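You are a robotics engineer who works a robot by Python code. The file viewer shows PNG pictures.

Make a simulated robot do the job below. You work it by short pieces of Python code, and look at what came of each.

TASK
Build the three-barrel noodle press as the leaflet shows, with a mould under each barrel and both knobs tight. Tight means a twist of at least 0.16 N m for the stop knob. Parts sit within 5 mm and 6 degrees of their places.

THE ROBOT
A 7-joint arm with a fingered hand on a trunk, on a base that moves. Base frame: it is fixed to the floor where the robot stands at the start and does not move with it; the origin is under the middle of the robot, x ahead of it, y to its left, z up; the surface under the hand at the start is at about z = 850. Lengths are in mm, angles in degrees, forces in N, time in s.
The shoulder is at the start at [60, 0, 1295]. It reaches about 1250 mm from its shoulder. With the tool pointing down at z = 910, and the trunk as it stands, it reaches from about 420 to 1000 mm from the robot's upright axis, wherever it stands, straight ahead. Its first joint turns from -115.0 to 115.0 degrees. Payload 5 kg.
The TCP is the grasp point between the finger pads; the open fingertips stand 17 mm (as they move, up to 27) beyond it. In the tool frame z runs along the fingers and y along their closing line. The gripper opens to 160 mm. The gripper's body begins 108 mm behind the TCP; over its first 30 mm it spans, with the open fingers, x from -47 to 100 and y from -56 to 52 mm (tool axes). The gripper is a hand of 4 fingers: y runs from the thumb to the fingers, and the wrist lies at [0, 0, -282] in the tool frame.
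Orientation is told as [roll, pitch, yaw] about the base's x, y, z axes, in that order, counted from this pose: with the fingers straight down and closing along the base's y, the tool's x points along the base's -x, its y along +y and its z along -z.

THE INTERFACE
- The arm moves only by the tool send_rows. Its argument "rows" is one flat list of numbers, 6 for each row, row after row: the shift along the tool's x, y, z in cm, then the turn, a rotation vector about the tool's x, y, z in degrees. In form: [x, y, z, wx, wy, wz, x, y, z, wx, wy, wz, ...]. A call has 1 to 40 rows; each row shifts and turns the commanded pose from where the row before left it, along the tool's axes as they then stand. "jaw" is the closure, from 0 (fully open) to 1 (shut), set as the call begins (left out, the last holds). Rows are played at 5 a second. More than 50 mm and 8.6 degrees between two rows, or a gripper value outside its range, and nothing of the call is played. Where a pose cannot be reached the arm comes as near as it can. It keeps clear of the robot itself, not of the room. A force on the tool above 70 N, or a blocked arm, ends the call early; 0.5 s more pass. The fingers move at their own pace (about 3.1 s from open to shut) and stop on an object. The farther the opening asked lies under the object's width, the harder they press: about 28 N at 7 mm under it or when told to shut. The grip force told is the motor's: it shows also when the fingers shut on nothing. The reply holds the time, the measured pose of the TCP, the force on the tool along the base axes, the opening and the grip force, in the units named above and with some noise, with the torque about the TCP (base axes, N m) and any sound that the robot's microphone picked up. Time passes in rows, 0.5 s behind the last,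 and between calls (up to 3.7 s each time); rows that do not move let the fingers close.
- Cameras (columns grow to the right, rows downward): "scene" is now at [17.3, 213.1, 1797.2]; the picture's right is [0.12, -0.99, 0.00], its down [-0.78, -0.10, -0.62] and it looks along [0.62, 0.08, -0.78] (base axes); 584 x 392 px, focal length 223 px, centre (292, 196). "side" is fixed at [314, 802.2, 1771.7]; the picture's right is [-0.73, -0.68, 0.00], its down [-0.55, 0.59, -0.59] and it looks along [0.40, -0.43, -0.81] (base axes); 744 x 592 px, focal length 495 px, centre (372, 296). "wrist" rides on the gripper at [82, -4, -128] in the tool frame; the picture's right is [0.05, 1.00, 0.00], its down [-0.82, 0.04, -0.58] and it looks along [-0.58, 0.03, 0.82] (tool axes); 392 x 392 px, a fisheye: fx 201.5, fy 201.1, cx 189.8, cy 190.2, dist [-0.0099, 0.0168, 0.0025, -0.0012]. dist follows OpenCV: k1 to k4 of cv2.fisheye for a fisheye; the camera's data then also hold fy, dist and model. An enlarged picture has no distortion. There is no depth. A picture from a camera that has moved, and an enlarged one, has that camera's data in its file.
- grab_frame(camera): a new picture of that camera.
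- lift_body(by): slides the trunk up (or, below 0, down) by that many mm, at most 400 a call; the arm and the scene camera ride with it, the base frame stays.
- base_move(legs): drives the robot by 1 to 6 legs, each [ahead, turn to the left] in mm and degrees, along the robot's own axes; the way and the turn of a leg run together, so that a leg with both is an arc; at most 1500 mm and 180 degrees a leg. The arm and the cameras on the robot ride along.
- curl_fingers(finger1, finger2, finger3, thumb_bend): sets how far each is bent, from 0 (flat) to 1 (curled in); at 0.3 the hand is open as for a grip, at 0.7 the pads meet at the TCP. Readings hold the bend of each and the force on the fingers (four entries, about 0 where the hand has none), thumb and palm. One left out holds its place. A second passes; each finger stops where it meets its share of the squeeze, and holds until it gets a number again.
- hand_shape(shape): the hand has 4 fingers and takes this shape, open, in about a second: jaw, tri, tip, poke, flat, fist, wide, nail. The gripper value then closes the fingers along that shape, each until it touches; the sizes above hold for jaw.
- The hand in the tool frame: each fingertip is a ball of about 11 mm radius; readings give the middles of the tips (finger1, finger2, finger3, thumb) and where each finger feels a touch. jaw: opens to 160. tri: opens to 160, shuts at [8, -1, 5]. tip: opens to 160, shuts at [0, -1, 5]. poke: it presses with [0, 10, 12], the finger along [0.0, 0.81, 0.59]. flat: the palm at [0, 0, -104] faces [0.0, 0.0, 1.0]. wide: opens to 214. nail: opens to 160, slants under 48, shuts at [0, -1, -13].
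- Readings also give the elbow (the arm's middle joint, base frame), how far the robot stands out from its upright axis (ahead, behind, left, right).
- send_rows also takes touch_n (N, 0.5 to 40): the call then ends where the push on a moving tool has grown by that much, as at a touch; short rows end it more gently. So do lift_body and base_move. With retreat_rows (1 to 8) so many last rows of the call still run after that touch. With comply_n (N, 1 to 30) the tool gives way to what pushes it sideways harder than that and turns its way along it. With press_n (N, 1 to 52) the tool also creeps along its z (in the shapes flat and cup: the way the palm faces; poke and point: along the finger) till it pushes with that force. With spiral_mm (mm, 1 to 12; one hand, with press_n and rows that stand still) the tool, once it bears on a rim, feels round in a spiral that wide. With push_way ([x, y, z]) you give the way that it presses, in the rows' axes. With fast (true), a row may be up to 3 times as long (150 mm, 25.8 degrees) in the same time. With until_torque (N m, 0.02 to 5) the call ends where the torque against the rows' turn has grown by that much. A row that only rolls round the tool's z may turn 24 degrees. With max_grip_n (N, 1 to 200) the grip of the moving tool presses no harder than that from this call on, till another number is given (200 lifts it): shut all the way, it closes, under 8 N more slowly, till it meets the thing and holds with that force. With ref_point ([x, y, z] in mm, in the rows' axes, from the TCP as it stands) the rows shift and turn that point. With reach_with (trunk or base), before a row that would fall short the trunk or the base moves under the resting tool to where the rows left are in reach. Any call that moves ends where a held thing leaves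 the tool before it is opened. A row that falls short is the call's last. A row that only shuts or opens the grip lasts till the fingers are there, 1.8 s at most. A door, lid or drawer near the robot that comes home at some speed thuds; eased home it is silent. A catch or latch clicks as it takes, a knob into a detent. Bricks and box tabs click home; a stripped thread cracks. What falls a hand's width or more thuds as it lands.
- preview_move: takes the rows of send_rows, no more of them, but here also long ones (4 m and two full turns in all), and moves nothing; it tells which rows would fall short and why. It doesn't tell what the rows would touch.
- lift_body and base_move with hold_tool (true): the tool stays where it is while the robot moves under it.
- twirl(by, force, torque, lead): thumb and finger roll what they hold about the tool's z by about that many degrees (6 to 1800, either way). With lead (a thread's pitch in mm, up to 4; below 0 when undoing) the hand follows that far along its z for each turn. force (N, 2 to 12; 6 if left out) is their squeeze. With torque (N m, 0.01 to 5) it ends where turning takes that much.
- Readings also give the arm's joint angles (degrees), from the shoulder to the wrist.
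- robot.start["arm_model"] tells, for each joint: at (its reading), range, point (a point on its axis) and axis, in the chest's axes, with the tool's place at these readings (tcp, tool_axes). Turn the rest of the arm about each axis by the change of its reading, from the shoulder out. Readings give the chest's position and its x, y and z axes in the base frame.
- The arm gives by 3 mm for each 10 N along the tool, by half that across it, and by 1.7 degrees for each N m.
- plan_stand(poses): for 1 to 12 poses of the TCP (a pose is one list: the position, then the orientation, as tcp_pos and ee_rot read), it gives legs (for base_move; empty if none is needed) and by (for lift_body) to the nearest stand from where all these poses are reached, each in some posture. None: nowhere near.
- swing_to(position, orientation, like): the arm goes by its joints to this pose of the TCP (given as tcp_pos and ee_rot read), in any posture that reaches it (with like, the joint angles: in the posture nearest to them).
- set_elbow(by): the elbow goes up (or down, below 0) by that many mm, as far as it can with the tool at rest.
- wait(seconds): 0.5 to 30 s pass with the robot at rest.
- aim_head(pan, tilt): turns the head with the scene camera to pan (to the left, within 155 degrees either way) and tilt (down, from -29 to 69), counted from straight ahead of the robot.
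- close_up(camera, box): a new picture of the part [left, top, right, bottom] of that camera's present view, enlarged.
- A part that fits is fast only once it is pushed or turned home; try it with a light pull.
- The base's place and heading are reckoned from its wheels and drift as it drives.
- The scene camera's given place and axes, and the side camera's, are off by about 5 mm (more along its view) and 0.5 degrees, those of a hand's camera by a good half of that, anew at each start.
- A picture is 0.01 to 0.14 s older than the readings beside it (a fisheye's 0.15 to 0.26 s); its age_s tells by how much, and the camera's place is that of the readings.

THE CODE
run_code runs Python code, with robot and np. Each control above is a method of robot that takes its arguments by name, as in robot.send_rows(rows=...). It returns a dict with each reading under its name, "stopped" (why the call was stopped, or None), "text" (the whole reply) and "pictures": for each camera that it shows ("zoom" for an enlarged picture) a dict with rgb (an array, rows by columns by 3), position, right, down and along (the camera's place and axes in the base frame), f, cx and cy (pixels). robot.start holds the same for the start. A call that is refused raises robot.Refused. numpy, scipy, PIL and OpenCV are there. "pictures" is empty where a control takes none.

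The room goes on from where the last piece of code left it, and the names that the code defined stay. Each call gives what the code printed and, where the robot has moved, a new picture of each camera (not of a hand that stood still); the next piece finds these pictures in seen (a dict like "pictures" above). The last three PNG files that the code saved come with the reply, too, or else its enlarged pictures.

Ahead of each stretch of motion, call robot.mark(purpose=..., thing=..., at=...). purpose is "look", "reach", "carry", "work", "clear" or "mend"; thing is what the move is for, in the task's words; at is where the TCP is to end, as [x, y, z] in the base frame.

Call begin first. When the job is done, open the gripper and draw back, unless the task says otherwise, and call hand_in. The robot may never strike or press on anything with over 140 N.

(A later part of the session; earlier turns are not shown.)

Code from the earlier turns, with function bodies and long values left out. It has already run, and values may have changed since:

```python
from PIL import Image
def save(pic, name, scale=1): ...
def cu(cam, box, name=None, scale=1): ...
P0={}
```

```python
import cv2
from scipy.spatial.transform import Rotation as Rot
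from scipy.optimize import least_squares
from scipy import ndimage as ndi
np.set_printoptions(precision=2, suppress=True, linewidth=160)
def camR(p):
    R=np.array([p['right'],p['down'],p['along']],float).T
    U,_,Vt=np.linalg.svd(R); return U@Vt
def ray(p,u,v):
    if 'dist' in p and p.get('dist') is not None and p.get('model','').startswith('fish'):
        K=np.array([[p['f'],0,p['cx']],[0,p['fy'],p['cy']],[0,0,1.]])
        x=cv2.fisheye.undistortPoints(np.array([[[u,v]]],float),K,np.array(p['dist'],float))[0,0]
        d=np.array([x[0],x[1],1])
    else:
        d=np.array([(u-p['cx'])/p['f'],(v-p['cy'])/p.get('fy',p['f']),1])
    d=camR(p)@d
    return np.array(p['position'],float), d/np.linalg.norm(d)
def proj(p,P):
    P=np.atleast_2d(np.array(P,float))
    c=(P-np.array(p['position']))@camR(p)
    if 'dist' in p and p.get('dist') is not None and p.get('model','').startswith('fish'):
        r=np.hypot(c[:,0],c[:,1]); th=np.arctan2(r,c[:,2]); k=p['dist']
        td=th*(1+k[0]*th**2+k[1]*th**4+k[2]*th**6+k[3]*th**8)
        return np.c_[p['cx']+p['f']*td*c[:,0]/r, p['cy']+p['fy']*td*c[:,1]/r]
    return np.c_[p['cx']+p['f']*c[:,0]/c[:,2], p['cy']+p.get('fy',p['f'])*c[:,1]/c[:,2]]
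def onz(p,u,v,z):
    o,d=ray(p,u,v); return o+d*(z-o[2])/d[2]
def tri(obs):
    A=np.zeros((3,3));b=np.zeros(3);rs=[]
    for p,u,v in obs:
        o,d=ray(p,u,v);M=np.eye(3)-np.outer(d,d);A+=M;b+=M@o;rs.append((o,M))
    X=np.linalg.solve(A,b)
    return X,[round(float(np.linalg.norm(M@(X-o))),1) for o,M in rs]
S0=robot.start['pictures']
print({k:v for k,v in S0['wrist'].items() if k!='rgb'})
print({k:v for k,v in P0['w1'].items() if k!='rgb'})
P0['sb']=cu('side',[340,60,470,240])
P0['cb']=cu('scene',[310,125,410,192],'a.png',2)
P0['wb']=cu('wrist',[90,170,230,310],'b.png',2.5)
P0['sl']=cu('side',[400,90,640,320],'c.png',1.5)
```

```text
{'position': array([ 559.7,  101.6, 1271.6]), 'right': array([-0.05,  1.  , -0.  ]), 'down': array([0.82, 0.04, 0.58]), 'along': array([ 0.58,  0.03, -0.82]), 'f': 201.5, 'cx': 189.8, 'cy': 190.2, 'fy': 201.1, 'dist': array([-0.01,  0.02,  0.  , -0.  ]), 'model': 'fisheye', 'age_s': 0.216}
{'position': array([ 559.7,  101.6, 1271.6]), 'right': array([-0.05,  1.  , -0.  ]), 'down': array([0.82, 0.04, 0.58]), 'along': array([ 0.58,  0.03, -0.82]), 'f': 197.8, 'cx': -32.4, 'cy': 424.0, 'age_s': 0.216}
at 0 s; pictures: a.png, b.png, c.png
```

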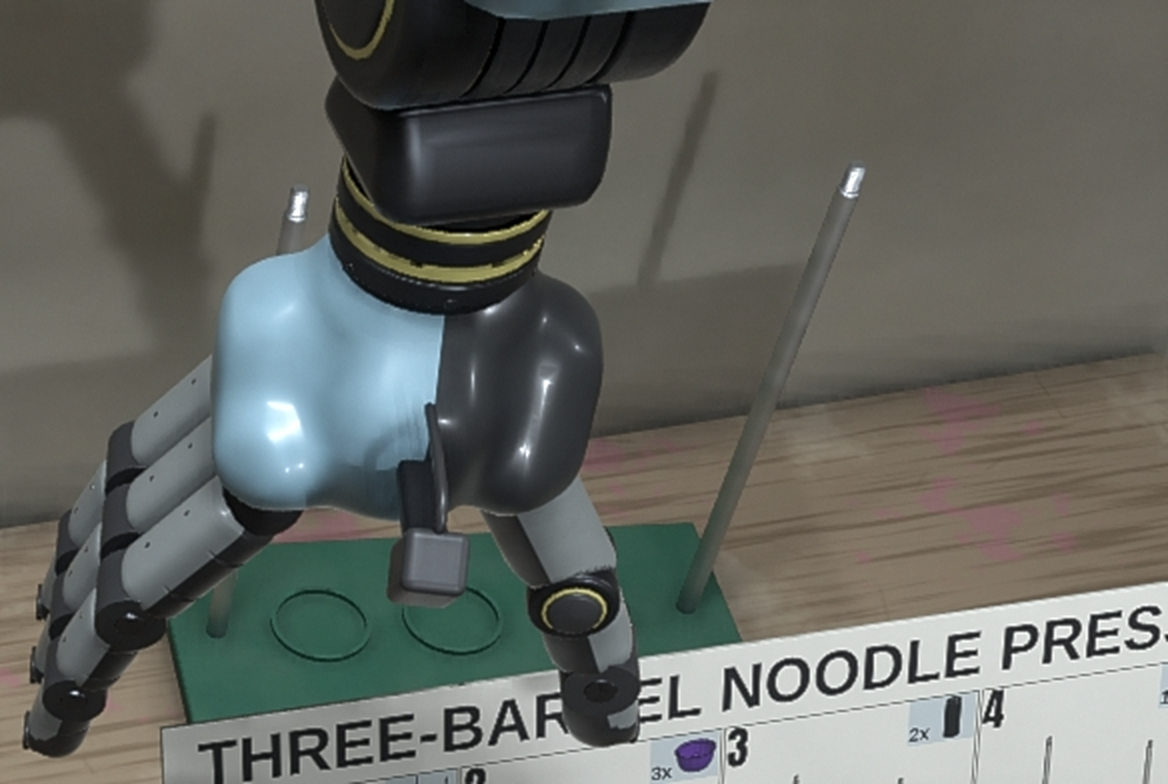

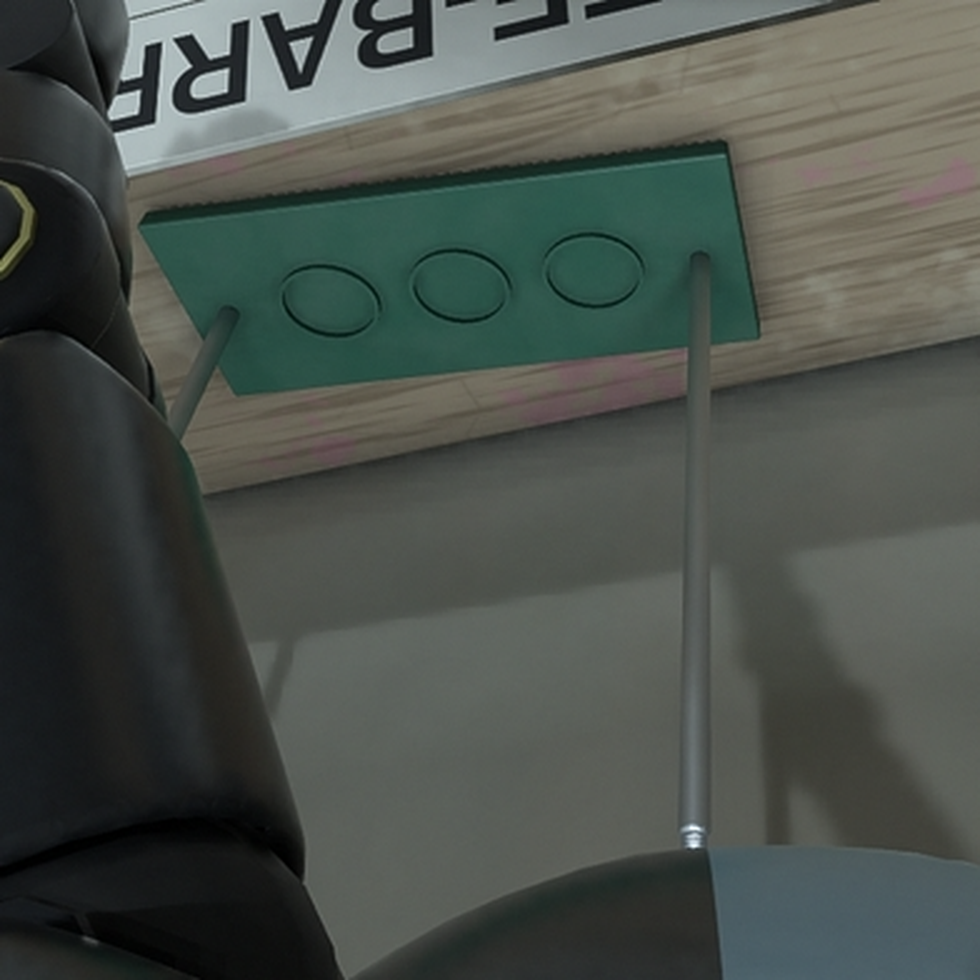

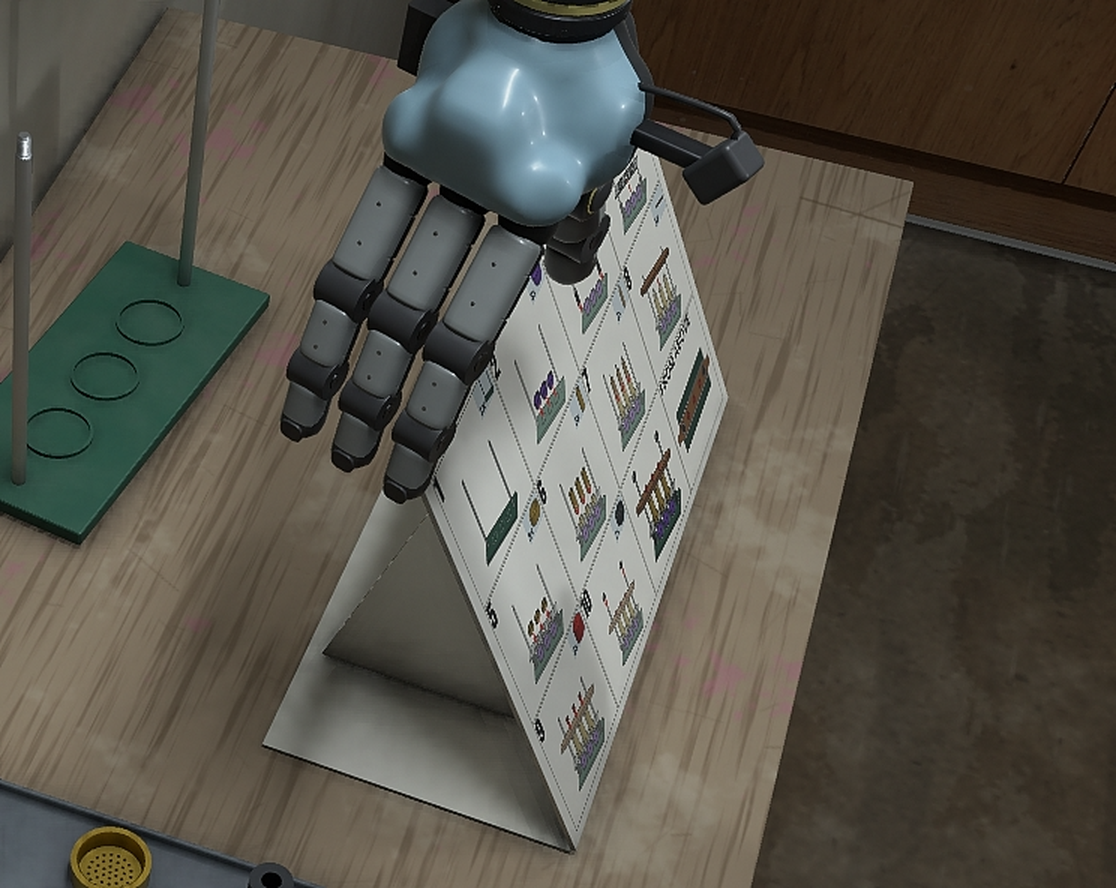

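```python
sb,cb,wb,sl=P0['sb'],P0['cb'],P0['wb'],P0['sl']
def o(p,u,v,s): return (p,u/s,v/s)
pts={
'rodL top':[o(sb,443,320,1.5),o(cb,299,189,2)],
'rodR top':[o(sb,692,69,1.5),o(cb,856,167,2)],
'rodL shoulder':[o(sb,443,350,1.5),o(cb,296,218,2),o(wb,694,830,2.5)],
'rodL foot':[o(sb,436,762,1.5),o(cb,216,633,2),o(wb,700,259,2.5)],
'rodR foot':[o(sb,648,509,1.5),o(cb,686,608,2),o(wb,229,313,2.5)],
'ring1':[o(sb,487,700,1.5),o(cb,321,624,2),o(wb,593,270,2.5)],
'ring2':[o(sb,546,628,1.5),o(cb,452,620,2),o(wb,461,286,2.5)],
'ring3':[o(sb,604,559,1.5),o(wb,331,301,2.5)],
'base FL':[o(sb,514,832,1.5),o(wb,727,153,2.5)],
'base FR':[o(sb,757,524,1.5),o(wb,139,225,2.5)],
'base BL':[o(sb,318,747,1.5),o(wb,759,338,2.5)],
'base BR':[o(sb,576,457,1.5),o(wb,237,395,2.5),o(cb,694,523,2)],
}
for k,v in pts.items(): print(k,*tri(v))
sc,sd=S0['scene'],S0['side']
lf=cu('scene',[320,168,424,252])
print('leaf TL',tri([(lf,67,90),(S0['wrist'],249,161)]))
print('leaf BL',tri([(lf,79,378),o(sl,573,850,1.5)]))
print('leaf BR',tri([(lf,473,308),o(sl,728,398,1.5)]))
print('leaf back L',tri([(lf,29,219),o(sl,263,745,1.5)]))
X,_=tri([(lf,67,90),(S0['wrist'],249,161)]); print('leaf TR',onz(lf,507,27,X[2]))
print('wall/table', onz(sb,625/1.5,158/1.5,850), onz(sb,150/1.5,886/1.5,850), onz(sd,98,590,850))
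print('table front', onz(sd,612,138,850), onz(sd,520,590,850))
print('shelf', tri([(sc,135,82),(sd,172,225)]), 'poster corner', tri([(sc,141,78),(sd,168,198)]))
print(S0['wrist']['right'].tolist(),S0['wrist']['dist'].tolist())
```

```text
rodL top [ 928.83  110.61 1117.1 ] [7.5, 7.5]
rodR top [ 978.49 -124.44 1114.1 ] [8.2, 8.2]
rodL shoulder [ 923.    113.79 1111.14] [5.2, 11.0, 6.4]
rodL foot [927.28 112.15 853.05] [5.5, 12.0, 6.9]
rodR foot [ 976.75 -123.26  851.6 ] [5.9, 13.2, 7.4]
ring1 [937.61  60.29 854.31] [5.9, 11.2, 5.7]
ring2 [952.42  -5.42 852.36] [6.5, 12.7, 6.5]
ring3 [967.55 -69.39 860.41] [0.2, 0.2]
base FL [865.73 122.59 859.79] [0.0, 0.0]
base FR [ 925.32 -155.21  857.16] [0.3, 0.3]
base BL [983.23 145.91 858.72] [0.5, 0.5]
base BR [1037.95 -131.33  851.82] [5.3, 7.5, 12.8]
leaf TL (array([ 639.85,  160.68, 1095.01]), [6.2, 6.2])
leaf BL (array([488.06, 108.71, 843.84]), [8.0, 8.0])
leaf BR (array([ 620.88, -296.56,  840.38]), [9.4, 9.4])
leaf back L (array([670.95, 169.31, 841.06]), [7.1, 7.1])
leaf TR [ 762.62 -248.66 1095.01]
wall/table [1225.24 -397.26  850.  ] [982.   270.02 850.  ] [ 694.29 1040.47  850.  ]
table front [ 645.4 -606.1  850. ] [198.52 577.25 850.  ]
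shelf (array([ 586.22,  718.7 , 1514.32]), [2.4, 2.4]) poster corner (array([ 603.37,  707.88, 1519.77]), [4.0, 4.0])
[-0.0504, 0.9988, -0.0014] [-0.0099, 0.0168, 0.0025, -0.0012]
at 0 s; pictures: 024_zoom.png
```

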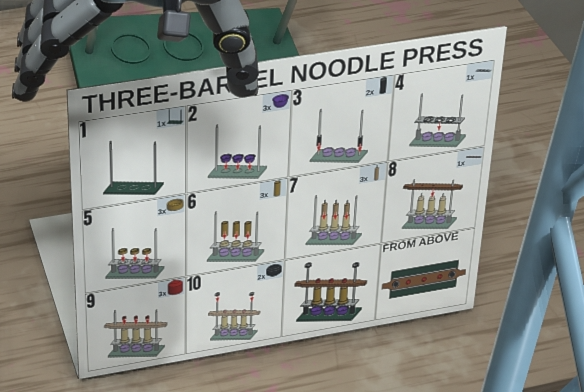

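```python
P0['c2']=cu('scene',[200,180,297,245],'a.png',2)
P0['c3']=cu('scene',[180,10,470,205],'b.png',2)
P0['c4']=cu('scene',[200,205,310,279],'c.png',2)
```

```text
at 0 s; pictures: a.png, b.png, c.png
```

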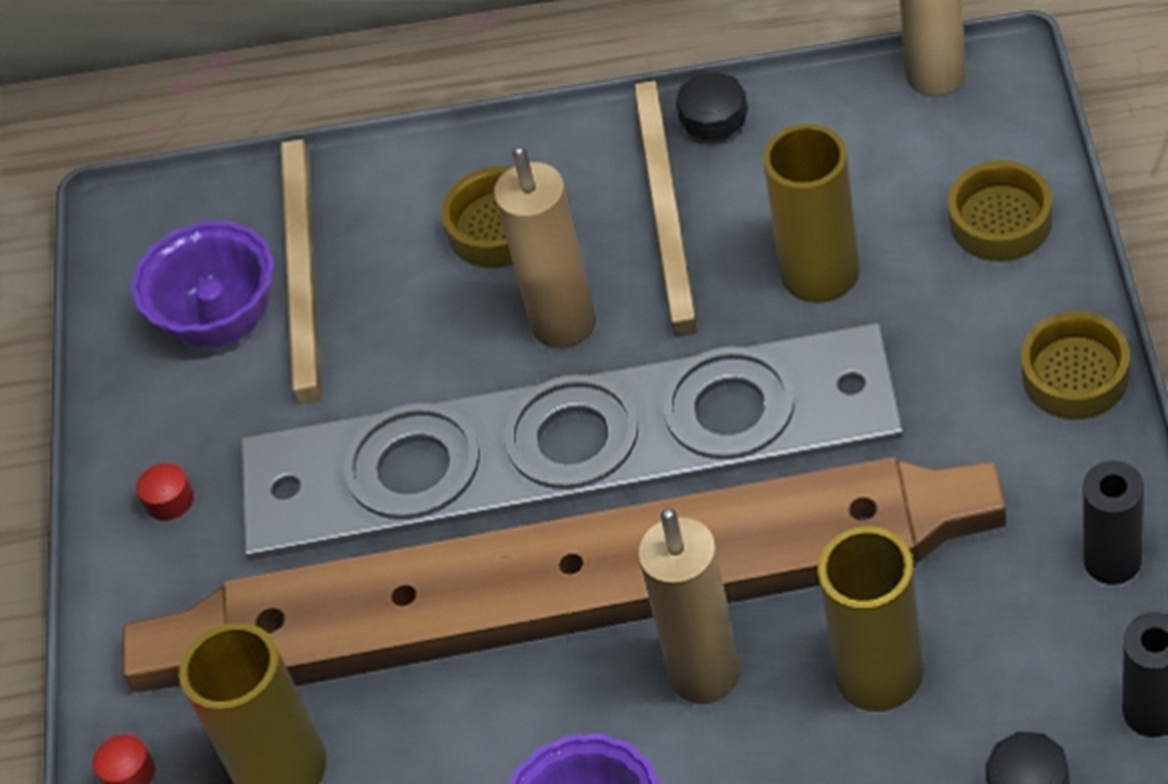

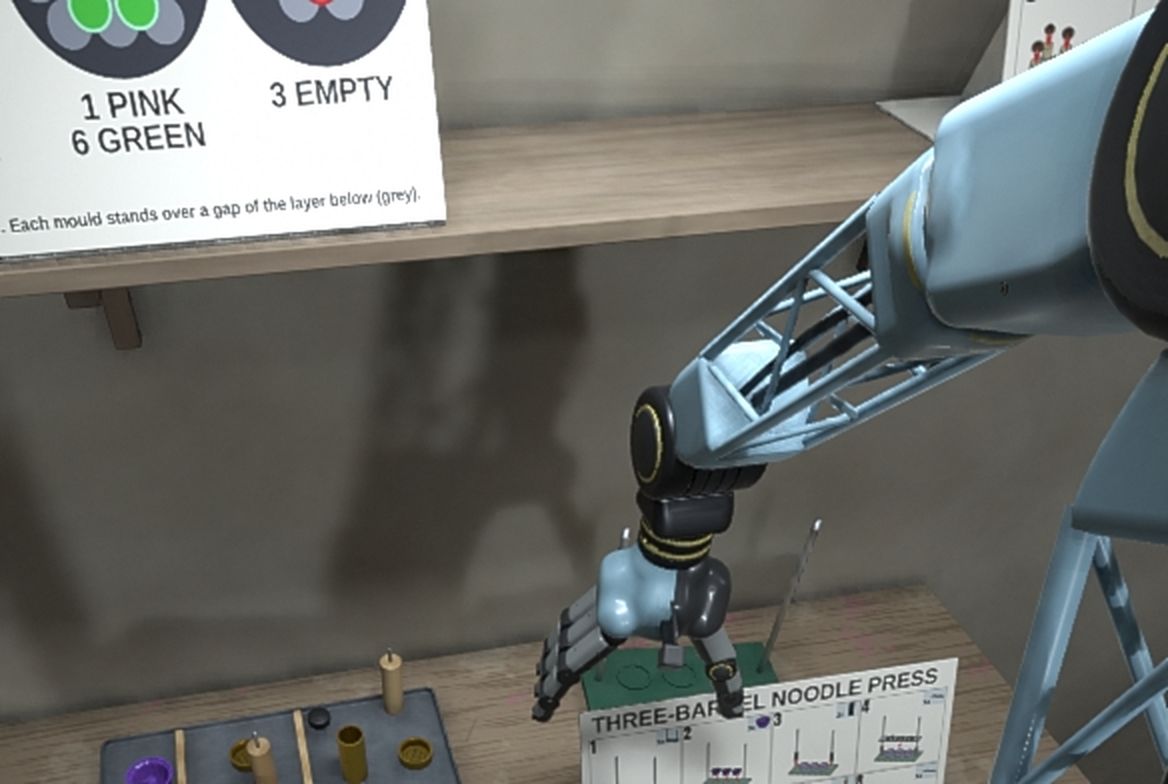

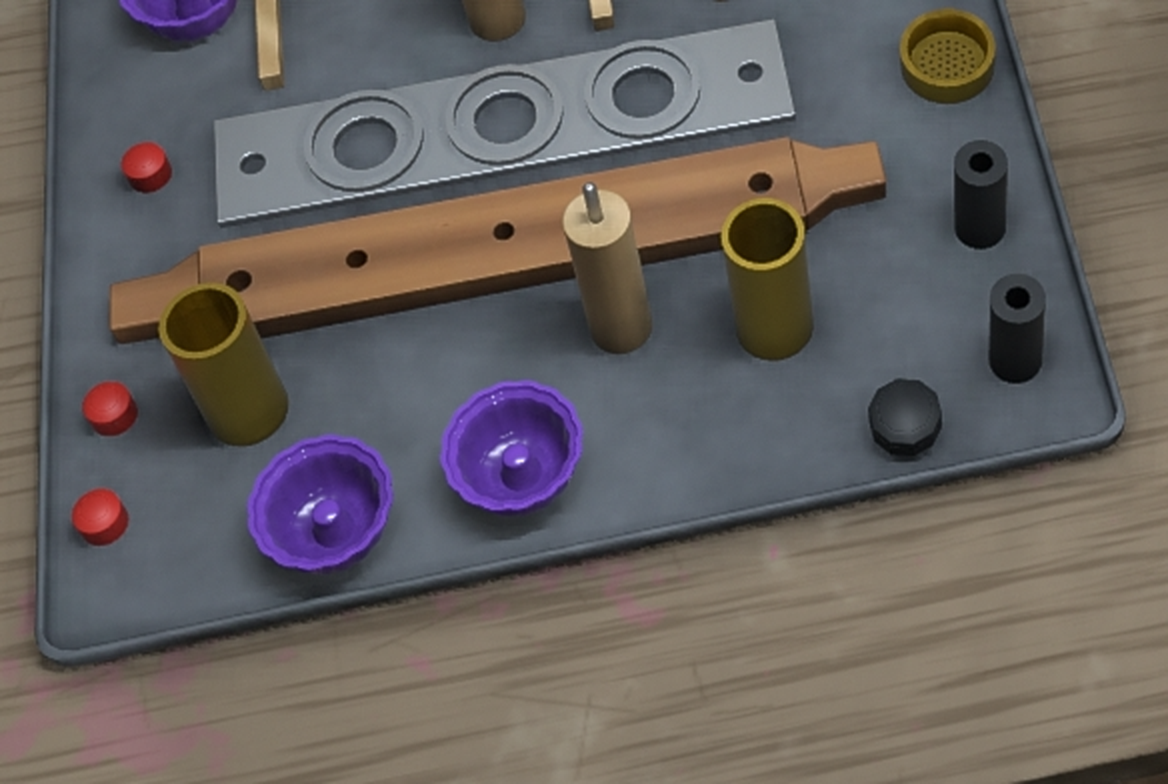

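```python
CAL={'side':np.zeros(6),'scene':np.zeros(6),'wrist':np.zeros(6)}
def tag(p,cam): p['cam']=cam; return p
for k,p in P0.items(): tag(p,{'s':'side','c':'scene','w':'wrist'}[k[0]])
for k,p in S0.items(): tag(p,k)
tag(lf,'scene')
def cu(cam, box, name=None, scale=1):
    r = robot.close_up(camera=cam, box=[float(b) for b in box])
    p = tag(r['pictures']['zoom'],cam)
    if name: save(p, name, scale)
    return p
def pose_of(p,cal=None):
    if '_R' not in p:
        R=np.array([p['right'],p['down'],p['along']],float).T
        U,_,Vt=np.linalg.svd(R); p['_R']=U@Vt
    R=p['_R']; c=(cal or CAL)[p['cam']]
    if 'adj' in p: c=c+p['adj']
    return R@Rot.from_rotvec(np.radians(c[3:])).as_matrix(), np.array(p['position'],float)+R@c[:3]
def isfish(p): return p.get('model','')=='fisheye'
def ray(p,u,v,cal=None):
    R,t=pose_of(p,cal)
    if isfish(p):
        K=np.array([[p['f'],0,p['cx']],[0,p['fy'],p['cy']],[0,0,1.]])
        x=cv2.fisheye.undistortPoints(np.array([[[u,v]]],float),K,np.array(p['dist'],float))[0,0]
        d=np.array([x[0],x[1],1])
    else: d=np.array([(u-p['cx'])/p['f'],(v-p['cy'])/p['f'],1])
    d=R@d; return t,d/np.linalg.norm(d)
def proj(p,P,cal=None):
    R,t=pose_of(p,cal)
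    c=(np.atleast_2d(np.array(P,float))-t)@R
    if isfish(p):
        r=np.hypot(c[:,0],c[:,1])+1e-9; th=np.arctan2(r,c[:,2]); k=p['dist']
        td=th*(1+k[0]*th**2+k[1]*th**4+k[2]*th**6+k[3]*th**8)
        return np.c_[p['cx']+p['f']*td*c[:,0]/r, p['cy']+p['fy']*td*c[:,1]/r]
    return np.c_[p['cx']+p['f']*c[:,0]/c[:,2], p['cy']+p['f']*c[:,1]/c[:,2]]
s1,s2,s3,s4,s5,s6,s7,c1,c2,c4,w1=[P0[k] for k in 's1 s2 s3 s4 s5 s6 s7 c1 c2 c4 w1'.split()]
pts.update({
'pl holeR':[o(s7,251,140,1.5),o(c1,762,113,2),o(w1,282,883,2.5)],
'pl holeL':[o(s4,809,402,1.5),o(c2,286,487,2),o(w1,631,785,2.5)],
'pl c BR':[o(s7,147,22,1.5),o(c1,801,31,2)],
'pl c FR':[o(s7,423,120,1.5),o(c1,833,180,2),o(w1,262,853,2.5)],
'pl c BL':[o(s4,650,424,1.5),o(c2,243,438,2),o(w1,640,819,2.5)],
'pl c FL':[o(s4,903,532,1.5),o(c2,247,551,2),o(w1,678,732,2.5)],
'bar hR':[o(s7,588,264,1.5),o(c1,778,287,2),o(w1,311,790,2.5)],
'bar hM':[o(s6,421,436,1.5),o(c1,374,364,2),o(w1,501,731,2.5)],
'bar h1':[o(s6,305,713,1.5),o(c1,142,408,2),o(w1,617,696,2.5)],
'bar hL':[o(s5,207,229,1.5),o(c2,270,621,2),o(w1,715,666,2.5)],
'spA top':[o(s2,547,207,1.5),o(c4,981,162,2),o(w1,194,787,2.5)],
'spB top':[o(s2,839,305,1.5),o(c4,1017,297,2),o(w1,197,653,2.5)],
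'barB top':[o(s2,550,555,1.5),o(c4,763,234,2),o(w1,420,666,2.5)],
'barC top':[o(s5,479,249,1.5),o(c4,203,321,2)],
'barA top':[o(s1,645,579,1.5),o(c2,806,155,2)],
'plB top':[o(s6,751,182,1.5),o(c4,597,218,2),o(w1,584,650,2.5)],
'plC top':[o(s3,846,250,1.5),o(c2,529,188,2)],
'dieA top':[o(s1,756,448,1.5),o(c2,1000,201,2)],
'dieB top':[o(s2,174,160,1.5),o(c2,1076,356,2)],
'mouldA top':[o(s5,836,299,1.5),o(c4,320,503,2)],
'mouldB top':[o(s6,919,637,1.5),o(c4,512,446,2)],
'mouldC top':[o(s4,301,297,1.5),o(c2,204,277,2)],
'leafBL':[(lf,79,378),o(sl,573,850,1.5)],
'leafBR':[(lf,473,308),o(sl,728,398,1.5)],
'leafbackL':[(lf,29,219),o(sl,263,745,1.5)],
'leafTL':[(lf,67,90),(S0['wrist'],249,161)],
})
def BA(pts,verbose=True,extra=None):
    names=list(pts); X0=np.array([tri(pts[n])[0] for n in names])
    cams=['side','scene','wrist']; sig={'side':[4,4,7,.4,.4,.4],'scene':[4,4,7,.4,.4,.4],'wrist':[2.2,2.2,3.5,.25,.25,.25]}
    def f(x):
        cal={c:x[6*i:6*i+6] for i,c in enumerate(cams)}; X=x[18:].reshape(-1,3); r=[]
        for n,P in zip(names,X):
            for p,u,v in pts[n]:
                r+=list((proj(p,P,cal)[0]-[u,v])/(1.0 if not isfish(p) else .8))
        for c in cams: r+=list(cal[c]/sig[c])
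        D=dict(zip(names,X))
        if extra: r+=extra(D)
        return np.array(r)
    s=least_squares(f,np.r_[np.concatenate([CAL[c] for c in cams]),X0.ravel()],loss='soft_l1')
    for i,c in enumerate(cams): CAL[c]=s.x[6*i:6*i+6].copy()
    D=dict(zip(names,s.x[18:].reshape(-1,3)))
    if verbose:
        print(CAL)
        for n in names: print(n,D[n],[np.round(proj(p,D[n])[0]-[u,v],1).tolist() for p,u,v in pts[n]])
    return D
def ex(D):
    r=[]
    for grp in (['rodL foot','rodR foot','base FL','base FR','base BL','base BR'],['pl holeR','pl holeL','pl c BR','pl c FR','pl c BL','pl c FL'],['bar hR','bar hM','bar h1','bar hL'],['barA top','barB top','barC top'],['mouldA top','mouldB top','mouldC top'],['dieA top','dieB top'],['spA top','spB top'],['plB top','plC top'],['leafBL','leafBR','leafbackL']):
        z=np.array([D[g][2] for g in grp]); r+=list((z-z.mean())/0.3)
    for a in 'LR': r+=list((D[f'rod{a} top'][:2]-D[f'rod{a} foot'][:2])/0.3)
    r.append((D['leafbackL'][2]-851)/2)
    return r
D=BA(pts,extra=ex)
```

```text
{'side': array([-0.55, -1.43, -3.24, -0.18, -0.01,  0.31]), 'scene': array([ 0.  , -3.28,  0.03,  0.53, -0.01, -0.2 ]), 'wrist': array([-0.03, -1.79,  1.45,  0.04,  0.24,  0.03])}
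rodL top [ 925.98  115.23 1127.98] [[-0.3, 0.3], [0.4, -0.3]]
rodR top [ 973.42 -117.05 1125.97] [[-0.2, -0.1], [0.5, 0.2]]
rodL shoulder [ 925.34  115.22 1113.7 ] [[0.2, -0.6], [-0.7, -0.4], [-0.1, -0.8]]
rodL foot [926.01 115.23 860.17] [[0.1, 0.3], [0.1, -0.2], [-0.0, -0.5]]
rodR foot [ 973.43 -117.09  860.18] [[-0.3, 0.1], [0.1, -0.1], [0.3, -0.6]]
ring1 [935.78  64.09 862.44] [[0.1, 0.1], [0.0, 0.4], [0.0, 0.9]]
ring2 [949.91  -0.83 860.93] [[0.2, 0.7], [0.1, -0.6], [-0.2, 0.2]]
ring3 [962.68 -65.32 861.96] [[0.1, 0.3], [-0.2, 0.5]]
base FL [863.07 124.93 860.12] [[0.3, -0.1], [0.3, 0.3]]
base FR [ 919.17 -149.04  860.14] [[0.0, 0.2], [-0.1, 0.3]]
base BL [979.53 148.61 860.1 ] [[0.4, -0.2], [0.7, 0.4]]
base BR [1034.62 -125.61  860.14] [[-0.2, -0.7], [-0.5, -0.3], [-0.7, 0.5]]
pl holeR [658.05 403.8  858.05] [[-0.1, 0.1], [0.3, 0.1], [0.0, 0.1]]
pl holeL [576.25 626.12 858.05] [[-0.0, 0.0], [0.0, 0.2], [-0.2, 0.1]]
pl c BR [690.55 397.89 858.  ] [[0.1, -0.1], [-0.2, -0.1]]
pl c FR [636.74 378.05 857.98] [[0.2, 0.0], [-0.1, -0.3], [0.4, 0.3]]
pl c BL [597.23 651.78 858.07] [[-0.1, 0.0], [-0.1, 0.4], [-0.6, -0.1]]
pl c FL [543.21 631.85 857.98] [[-0.2, -0.4], [-0.2, 1.6], [0.8, -0.0]]
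bar hR [590.22 385.41 868.48] [[-0.2, 0.0], [0.2, 0.2], [-0.1, -0.3]]
bar hM [549.67 496.67 868.44] [[0.1, 0.2], [0.1, -0.3], [0.1, 0.1]]
bar h1 [526.94 558.89 868.43] [[0.0, 0.2], [0.4, -0.4], [0.3, -0.1]]
bar hL [509.1  607.86 868.44] [[-0.0, 0.0], [0.2, -0.1], [0.1, -0.0]]
spA top [589.6  282.45 907.27] [[-0.1, -0.1], [0.1, 0.2], [0.4, -0.2]]
spB top [523.71 258.4  907.3 ] [[-0.2, 0.0], [0.2, 0.2], [-0.0, -0.3]]
barB top [525.96 368.06 932.56] [[0.2, 0.2], [-0.3, -0.2], [-0.8, 0.5]]
barC top [455.39 589.76 932.49] [[0.1, -0.0], [-0.3, -0.3]]
barA top [719.74 429.81 932.5 ] [[0.0, -0.2], [-0.4, 0.3]]
plB top [516.22 435.94 946.81] [[0.0, -0.1], [-0.3, -0.1], [-0.2, -0.2]]
plC top [676.29 534.76 946.83] [[-0.1, -0.1], [-0.0, 0.3]]
dieA top [757.72 354.53 867.54] [[-0.0, 0.1], [0.3, -0.1]]
dieB top [678.1  309.84 867.52] [[0.1, -0.0], [-0.1, -0.1]]
mouldA top [406.1  535.81 879.3 ] [[-0.0, 0.1], [0.3, -0.2]]
mouldB top [441.55 463.28 879.29] [[0.0, 0.1], [0.2, -0.3]]
mouldC top [662.68 685.99 879.28] [[0.1, -0.0], [-0.1, -0.1]]
leafBL [491.15 112.88 851.25] [[0.1, -0.0], [-0.0, 0.1]]
leafBR [ 621.31 -287.91  851.26] [[0.0, 0.3], [-0.2, -0.2]]
leafbackL [672.27 173.76 851.24] [[-0.4, 0.6], [-0.1, -0.7]]
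leafTL [ 635.85  159.6  1110.46] [[-0.1, -0.2], [-0.1, -0.1]]
at 0 s; pictures: none, as the robot has not moved
```

```python
def edge_pts(p,P3,win,sm=1.0,pol=0):
    """P3: Nx3 closed/ordered curve samples with tangents by finite diff -> edge offsets"""
    pass
def img_f(p):
    if '_f' not in p: p['_f']=ndi.gaussian_filter(np.asarray(p['rgb']).astype(float),(0.8,0.8,0))
    return p['_f']
def find_edges(p,uv,nrm,win,pol=0):
    im=img_f(p); s=np.arange(-win-1,win+1.01,0.25)
    U=uv[:,0,None]+nrm[:,0,None]*s-0.5; V=uv[:,1,None]+nrm[:,1,None]*s-0.5
    prof=np.stack([ndi.map_coordinates(im[...,c],[V,U],order=1,mode='nearest') for c in range(3)],-1)
    dg=(prof[:,8:]-prof[:,:-8])/2; ss=s[4:-4]
    g=np.linalg.norm(dg,axis=-1)
    if pol: g=np.maximum(0,pol*dg.sum(-1))/1.7
    gw=g*np.exp(-0.5*(ss/(win*1.0))**2)
    i=gw.argmax(1); off=np.zeros(len(uv))
    for k in range(len(uv)):
        lo,hi=max(0,i[k]-5),min(len(ss),i[k]+6); w=np.maximum(g[k,lo:hi]-0.6*g[k,i[k]],0)+1e-9
        off[k]=(w*ss[lo:hi]).sum()/w.sum()
    st=g[np.arange(len(uv)),i]
    h,w_=im.shape[:2]; ok=(uv[:,0]>win+1)&(uv[:,0]<w_-win-1)&(uv[:,1]>win+1)&(uv[:,1]<h-win-1)
    return uv+nrm*off[:,None], st*ok
def circ(c,r,ang,ax=None):
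    a=np.radians(ang)
    if ax is None: e1,e2=np.array([1.,0,0]),np.array([0,1.,0])
    else:
        ax=np.array(ax,float)/np.linalg.norm(ax); e1=np.array([1.,0,0])-ax*ax[0]; e1/=np.linalg.norm(e1); e2=np.cross(ax,e1)
    return np.array(c)+r*(np.cos(a)[:,None]*e1+np.sin(a)[:,None]*e2)
def arc_for(p,c,kind):
    t=pose_of(p)[1]; a0=np.degrees(np.arctan2(t[1]-c[1],t[0]-c[0]))
    if kind=='all': return np.arange(0,360,4.)
    if kind=='near': return a0+np.arange(-72,73,3.)
    if kind=='far': return a0+180+np.arange(-72,73,3.)
    return a0+np.concatenate([np.arange(a,b+.1,3.) for a,b in kind])
def fit_circle(views,c,r,free='xyr',wins=(8,4,2),thr=2.5,ax=None,ret=False):
    """views: list of (pic,kind)"""
    x=np.r_[c,r].astype(float); idx=['xyzr'.index(k) for k in free]
    for win in wins:
        E=[]
        for v in views:
            p,kind=v[0],v[1]; pol=v[2] if len(v)>2 else 0
            ang=arc_for(p,x[:3],kind); uv=proj(p,circ(x[:3],x[3],ang,ax)); t=proj(p,circ(x[:3],x[3],ang+.5,ax))-uv
            n=np.c_[t[:,1],-t[:,0]]; n/=np.linalg.norm(n,axis=1)[:,None]
            out=proj(p,circ(x[:3],x[3]+.5,ang,ax))-uv; n*=np.sign((n*out).sum(1))[:,None]
            e,st=find_edges(p,uv,n,win,pol); m=st>thr; E.append((p,ang[m],n[m],e[m]))
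        def f(y):
            z=x.copy(); z[idx]=y
            return np.concatenate([((proj(p,circ(z[:3],z[3],a,ax))-e)*n).sum(1) for p,a,n,e in E if len(a)])
        s=least_squares(f,x[idx],loss='cauchy',f_scale=0.5); x[idx]=s.x
    res=f(s.x)
    q=(round(float(np.median(abs(res))),2),int((abs(res)<1).sum()),len(res))
    return (x,q,E) if ret else (x,q)
def overlay(p,curves,name,scale=1.5,crop=None):
    im=np.array(Image.fromarray(np.asarray(p['rgb']).astype('uint8')).resize((int(p['rgb'].shape[1]*scale),int(p['rgb'].shape[0]*scale)),Image.LANCZOS))
    for C in curves:
        for u,v in proj(p,C)*scale-0.5:
            if np.isfinite(u+v) and abs(u)+abs(v)<1e5: cv2.circle(im,(int(round(u*8)),int(round(v*8))),8,(0,255,0),-1,cv2.LINE_AA,3)
    if crop: im=im[crop[1]:crop[3],crop[0]:crop[2]]
    Image.fromarray(im).save(name)
A12=np.arange(0,360,12.)
def zoom_at(cam,P,half=None,name=None,scale=1.5,ref=None):
    ref=ref or tag(robot.grab_frame(camera=cam)['pictures'][cam],cam)
    u,v=proj(ref,P)[0]; H,W=ref['rgb'].shape[:2]
    hw=half or W/12; hh=hw*H/W
    u=np.clip(u,hw,W-hw); v=np.clip(v,hh,H-hh)
    return cu(cam,[u-hw,v-hh,u+hw,v+hh],name,scale)
T={}
for n,pp,c,r in [('barA',[s1,c2],D['barA top'],16.5),('barB',[s2,c4],D['barB top'],16.5),('barC',[s5,c4],D['barC top'],16.5),
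   ('dieA',[s1,c2],D['dieA top'],21.5),('dieB',[s2,c2],D['dieB top'],21.5),('dieC',[s3],onz(s3,586/1.5,410/1.5,867.5),21.5),
   ('spA',[s2,c4],D['spA top'],11.5),('spB',[s2,c4],D['spB top'],11.5),
   ('plA',[s1],onz(s1,372/1.5,176/1.5,946.8),13),('plB',[s6,c4],D['plB top'],13),('plC',[s3,c2],D['plC top'],13),
   ('mA',[s5,c4],D['mouldA top'],29),('mB',[s6,c4],D['mouldB top'],29),('mC',[s4,c2],D['mouldC top'],29)]:
    x,q=fit_circle([(p,'all') for p in pp],c,r,'xyr',wins=(4,2,2)); T[n]=x; print(n,x,q)
for n,p,r in [('barA',s1,14),('barC',s5,14),('dieA',s1,17.5),('spA',s2,5.4),('spB',s2,5.4)]:
    print(n,'inner',*fit_circle([(p,'all')],T[n][:3],r,'xyr',wins=(3,2)))
for n,p in [('barA',s1),('barB',s2),('dieA',s1),('dieB',s2),('dieC',s3),('spA',s2),('spB',s2),('plA',s1),('plB',s6),('plC',s3)]:
    print(n,'bottom',*fit_circle([(p,'near')],np.r_[T[n][:2],854],T[n][3],'z',wins=(6,3,2)))
for n,p,r in [('pl holeR',s7,5.8),('pl holeL',s4,5.8),('bar hR',s7,5.5),('bar hL',s5,5.5),('bar hM',s6,4.5),('bar h1',s6,4.5)]:
    x,q=fit_circle([(p,'all')],D[n],r,'xyr',wins=(3,2)); T[n]=x; print(n,x,q)
overlay(s1,[circ(T[n][:3],T[n][3],A12) for n in T],'a.png')
```

```text
barA [719.76 429.84 932.5   14.74] (0.1, 180, 180)
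barB [524.57 368.55 932.56  16.05] (0.62, 124, 180)
barC [455.44 589.59 932.49  17.57] (0.11, 151, 180)
dieA [755.9  354.26 867.54  21.23] (0.5, 133, 180)
dieB [678.23 309.62 867.52  23.06] (0.17, 180, 180)
dieC [725.2  576.88 867.5   23.06] (0.08, 90, 90)
spA [589.42 282.57 907.27  12.01] (0.11, 168, 179)
spB [523.42 258.29 907.3   12.02] (0.11, 164, 180)
plA [840.27 398.39 946.8   13.92] (0.1, 86, 86)
plB [516.21 435.92 946.81  13.95] (0.17, 177, 180)
plC [676.36 534.68 946.83  13.99] (0.15, 165, 175)
mA [406.64 535.66 879.3   29.7 ] (0.57, 139, 180)
mB [441.86 463.1  879.29  29.69] (0.58, 142, 180)
mC [663.04 685.93 879.28  29.7 ] (0.55, 141, 180)
barA inner [719.74 429.83 932.5   14.75] (0.06, 90, 90)
barC inner [455.46 589.58 932.49  14.75] (0.06, 90, 90)
dieA inner [755.64 353.44 867.54  17.45] (0.78, 45, 69)
spA inner [589.44 282.53 907.27   5.51] (0.05, 90, 90)
spB inner [523.46 258.27 907.3    5.51] (0.05, 90, 90)
barA bottom [719.76 429.84 851.46  14.74] (0.36, 39, 42)
barB bottom [524.57 368.55 852.35  16.05] (0.4, 26, 42)
dieA bottom [755.9  354.26 852.13  21.23] (0.64, 32, 49)
dieB bottom [678.23 309.62 852.21  23.06] (0.09, 49, 49)
dieC bottom [725.2  576.88 852.22  23.06] (0.13, 49, 49)
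spA bottom [589.42 282.57 852.1   12.01] (0.08, 49, 49)
spB bottom [523.42 258.29 852.11  12.02] (0.1, 49, 49)
plA bottom [840.27 398.39 853.16  13.92] (0.39, 40, 49)
plB bottom [516.21 435.92 853.38  13.95] (0.21, 47, 47)
plC bottom [676.36 534.68 853.45  13.99] (0.44, 41, 49)
pl holeR [657.85 403.89 858.05   6.06] (0.09, 90, 90)
pl holeL [576.   626.11 858.05   6.11] (0.07, 90, 90)
bar hR [590.14 385.4  868.48   5.72] (0.07, 90, 90)
bar hL [508.87 607.85 868.44   5.72] (0.05, 90, 90)
bar hM [549.53 496.61 868.44   4.91] (0.05, 90, 90)
bar h1 [526.79 558.82 868.43   4.92] (0.05, 90, 90)
at 0 s; pictures: a.png
```

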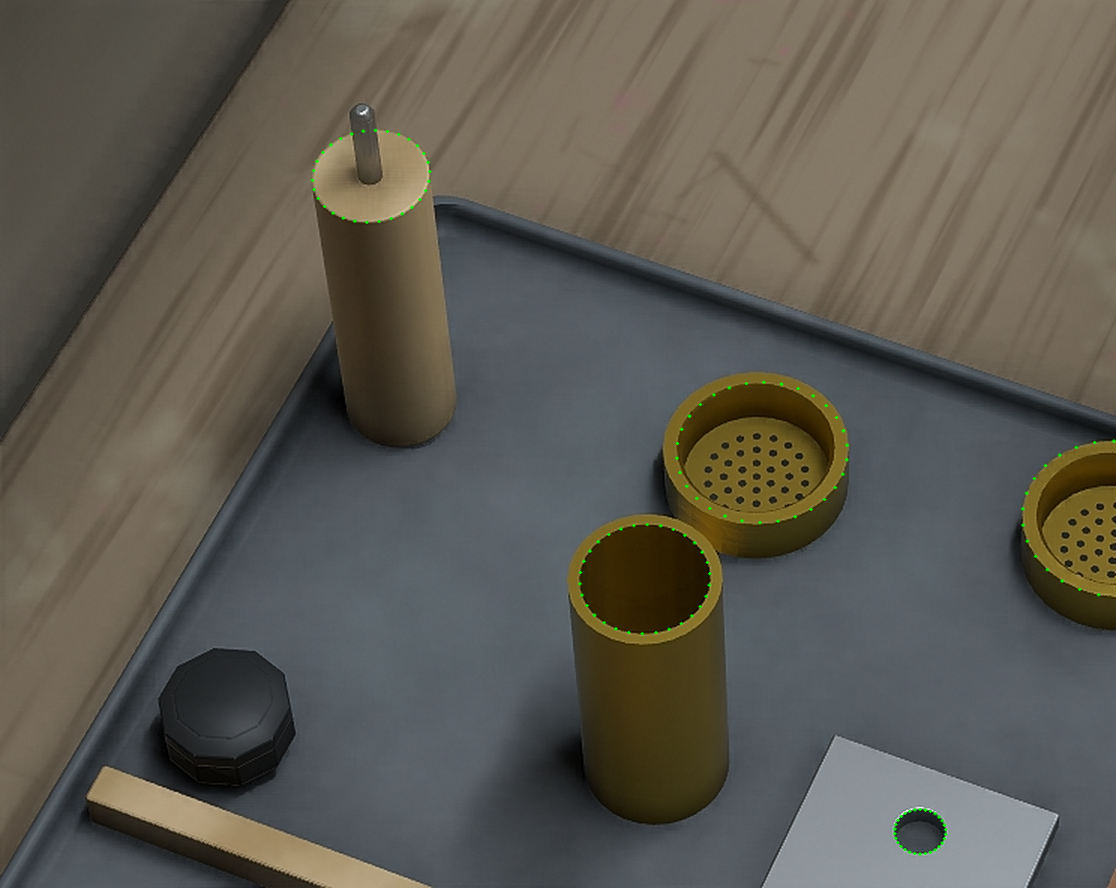

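```python
for n,pp,c,r in [('barA',[s1,c2],D['barA top'],17.5),('barB',[s2,c4],D['barB top'],17.5),('dieA',[s1,c2],D['dieA top'],23)]:
    x,q=fit_circle([(p,'all') for p in pp],c,r,'xyr',wins=(2,2)); T[n]=x; print(n,x,q)
print('die inner',*fit_circle([(s3,'all')],T['dieC'][:3],19,'xyr',wins=(3,2)))
print('die floor',*fit_circle([(s3,'far')],np.r_[T['dieC'][:2],855.5],19,'z',wins=(4,2)))
print('die floor centre', [ (z,onz(s3,592/1.5,435/1.5,z)) for z in (854,855,856,857)])
pc=(T['pl holeR'][:3]+T['pl holeL'][:3])/2; pu=T['pl holeL'][:3]-T['pl holeR'][:3]; print(np.linalg.norm(pu)); pu/=np.linalg.norm(pu); print(pc,pu,np.degrees(np.arctan2(pu[1],pu[0])))
for k,p in ((-1,s7),(0,s6),(1,s4)):
    c=pc+pu*66.3*k
    print(k,'hole',*fit_circle([(p,'all')],c,14.5,'xyr',wins=(4,2)))
    print(k,'ring in far top',*fit_circle([(p,'far',1)],c+[0,0,2.5],24,'zr',wins=(4,2)))
    print(k,'ring out near top',*fit_circle([(p,'near',-1)],c+[0,0,2.5],27,'zr',wins=(4,2)))
sb2=zoom_at('side',[935,60,860],name='a.png')
sb3=zoom_at('side',[926,115,1120],half=31,name='b.png')
sb4=zoom_at('side',[963,-65,860],name=None)
sb5=zoom_at('side',[973,-117,1120],half=31)
sk=zoom_at('side',onz(s2,838/1.5,610/1.5,866),half=31,name='c.png')
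```

```text
barA [719.67 429.82 932.5   17.51] (0.16, 170, 180)
barB [526.13 367.84 932.56  17.55] (0.13, 148, 180)
dieA [757.89 354.45 867.54  23.02] (0.18, 180, 180)
die inner [725.15 576.89 867.5   19.62] (0.1, 90, 90)
die floor [725.2  576.88 853.26  19.  ] (0.3, 41, 49)
die floor centre [(854, array([725.42, 576.83, 854.  ])), (855, array([724.97, 577.07, 855.  ])), (856, array([724.52, 577.32, 856.  ])), (857, array([724.08, 577.57, 857.  ]))]
236.81495170403232
[616.93 515.   858.05] [-0.35  0.94  0.  ] 110.21967120741286
-1 hole [639.81 452.85 858.05  15.05] (0.17, 86, 90)
-1 ring in far top [639.84 452.79 862.3   23.81] (0.22, 49, 49)
-1 ring out near top [639.84 452.79 862.4   27.55] (0.21, 49, 49)
0 hole [616.93 515.01 858.05  15.03] (0.16, 89, 90)
0 ring in far top [616.93 515.   862.27  23.86] (0.15, 49, 49)
0 ring out near top [616.93 515.   862.15  27.43] (0.15, 49, 49)
1 hole [594.04 577.14 858.05  15.07] (0.14, 88, 90)
1 ring in far top [594.01 577.21 862.3   23.89] (0.12, 49, 49)
1 ring out near top [594.01 577.21 862.17  27.41] (0.12, 49, 49)
at 0 s; pictures: a.png, b.png, c.png
```

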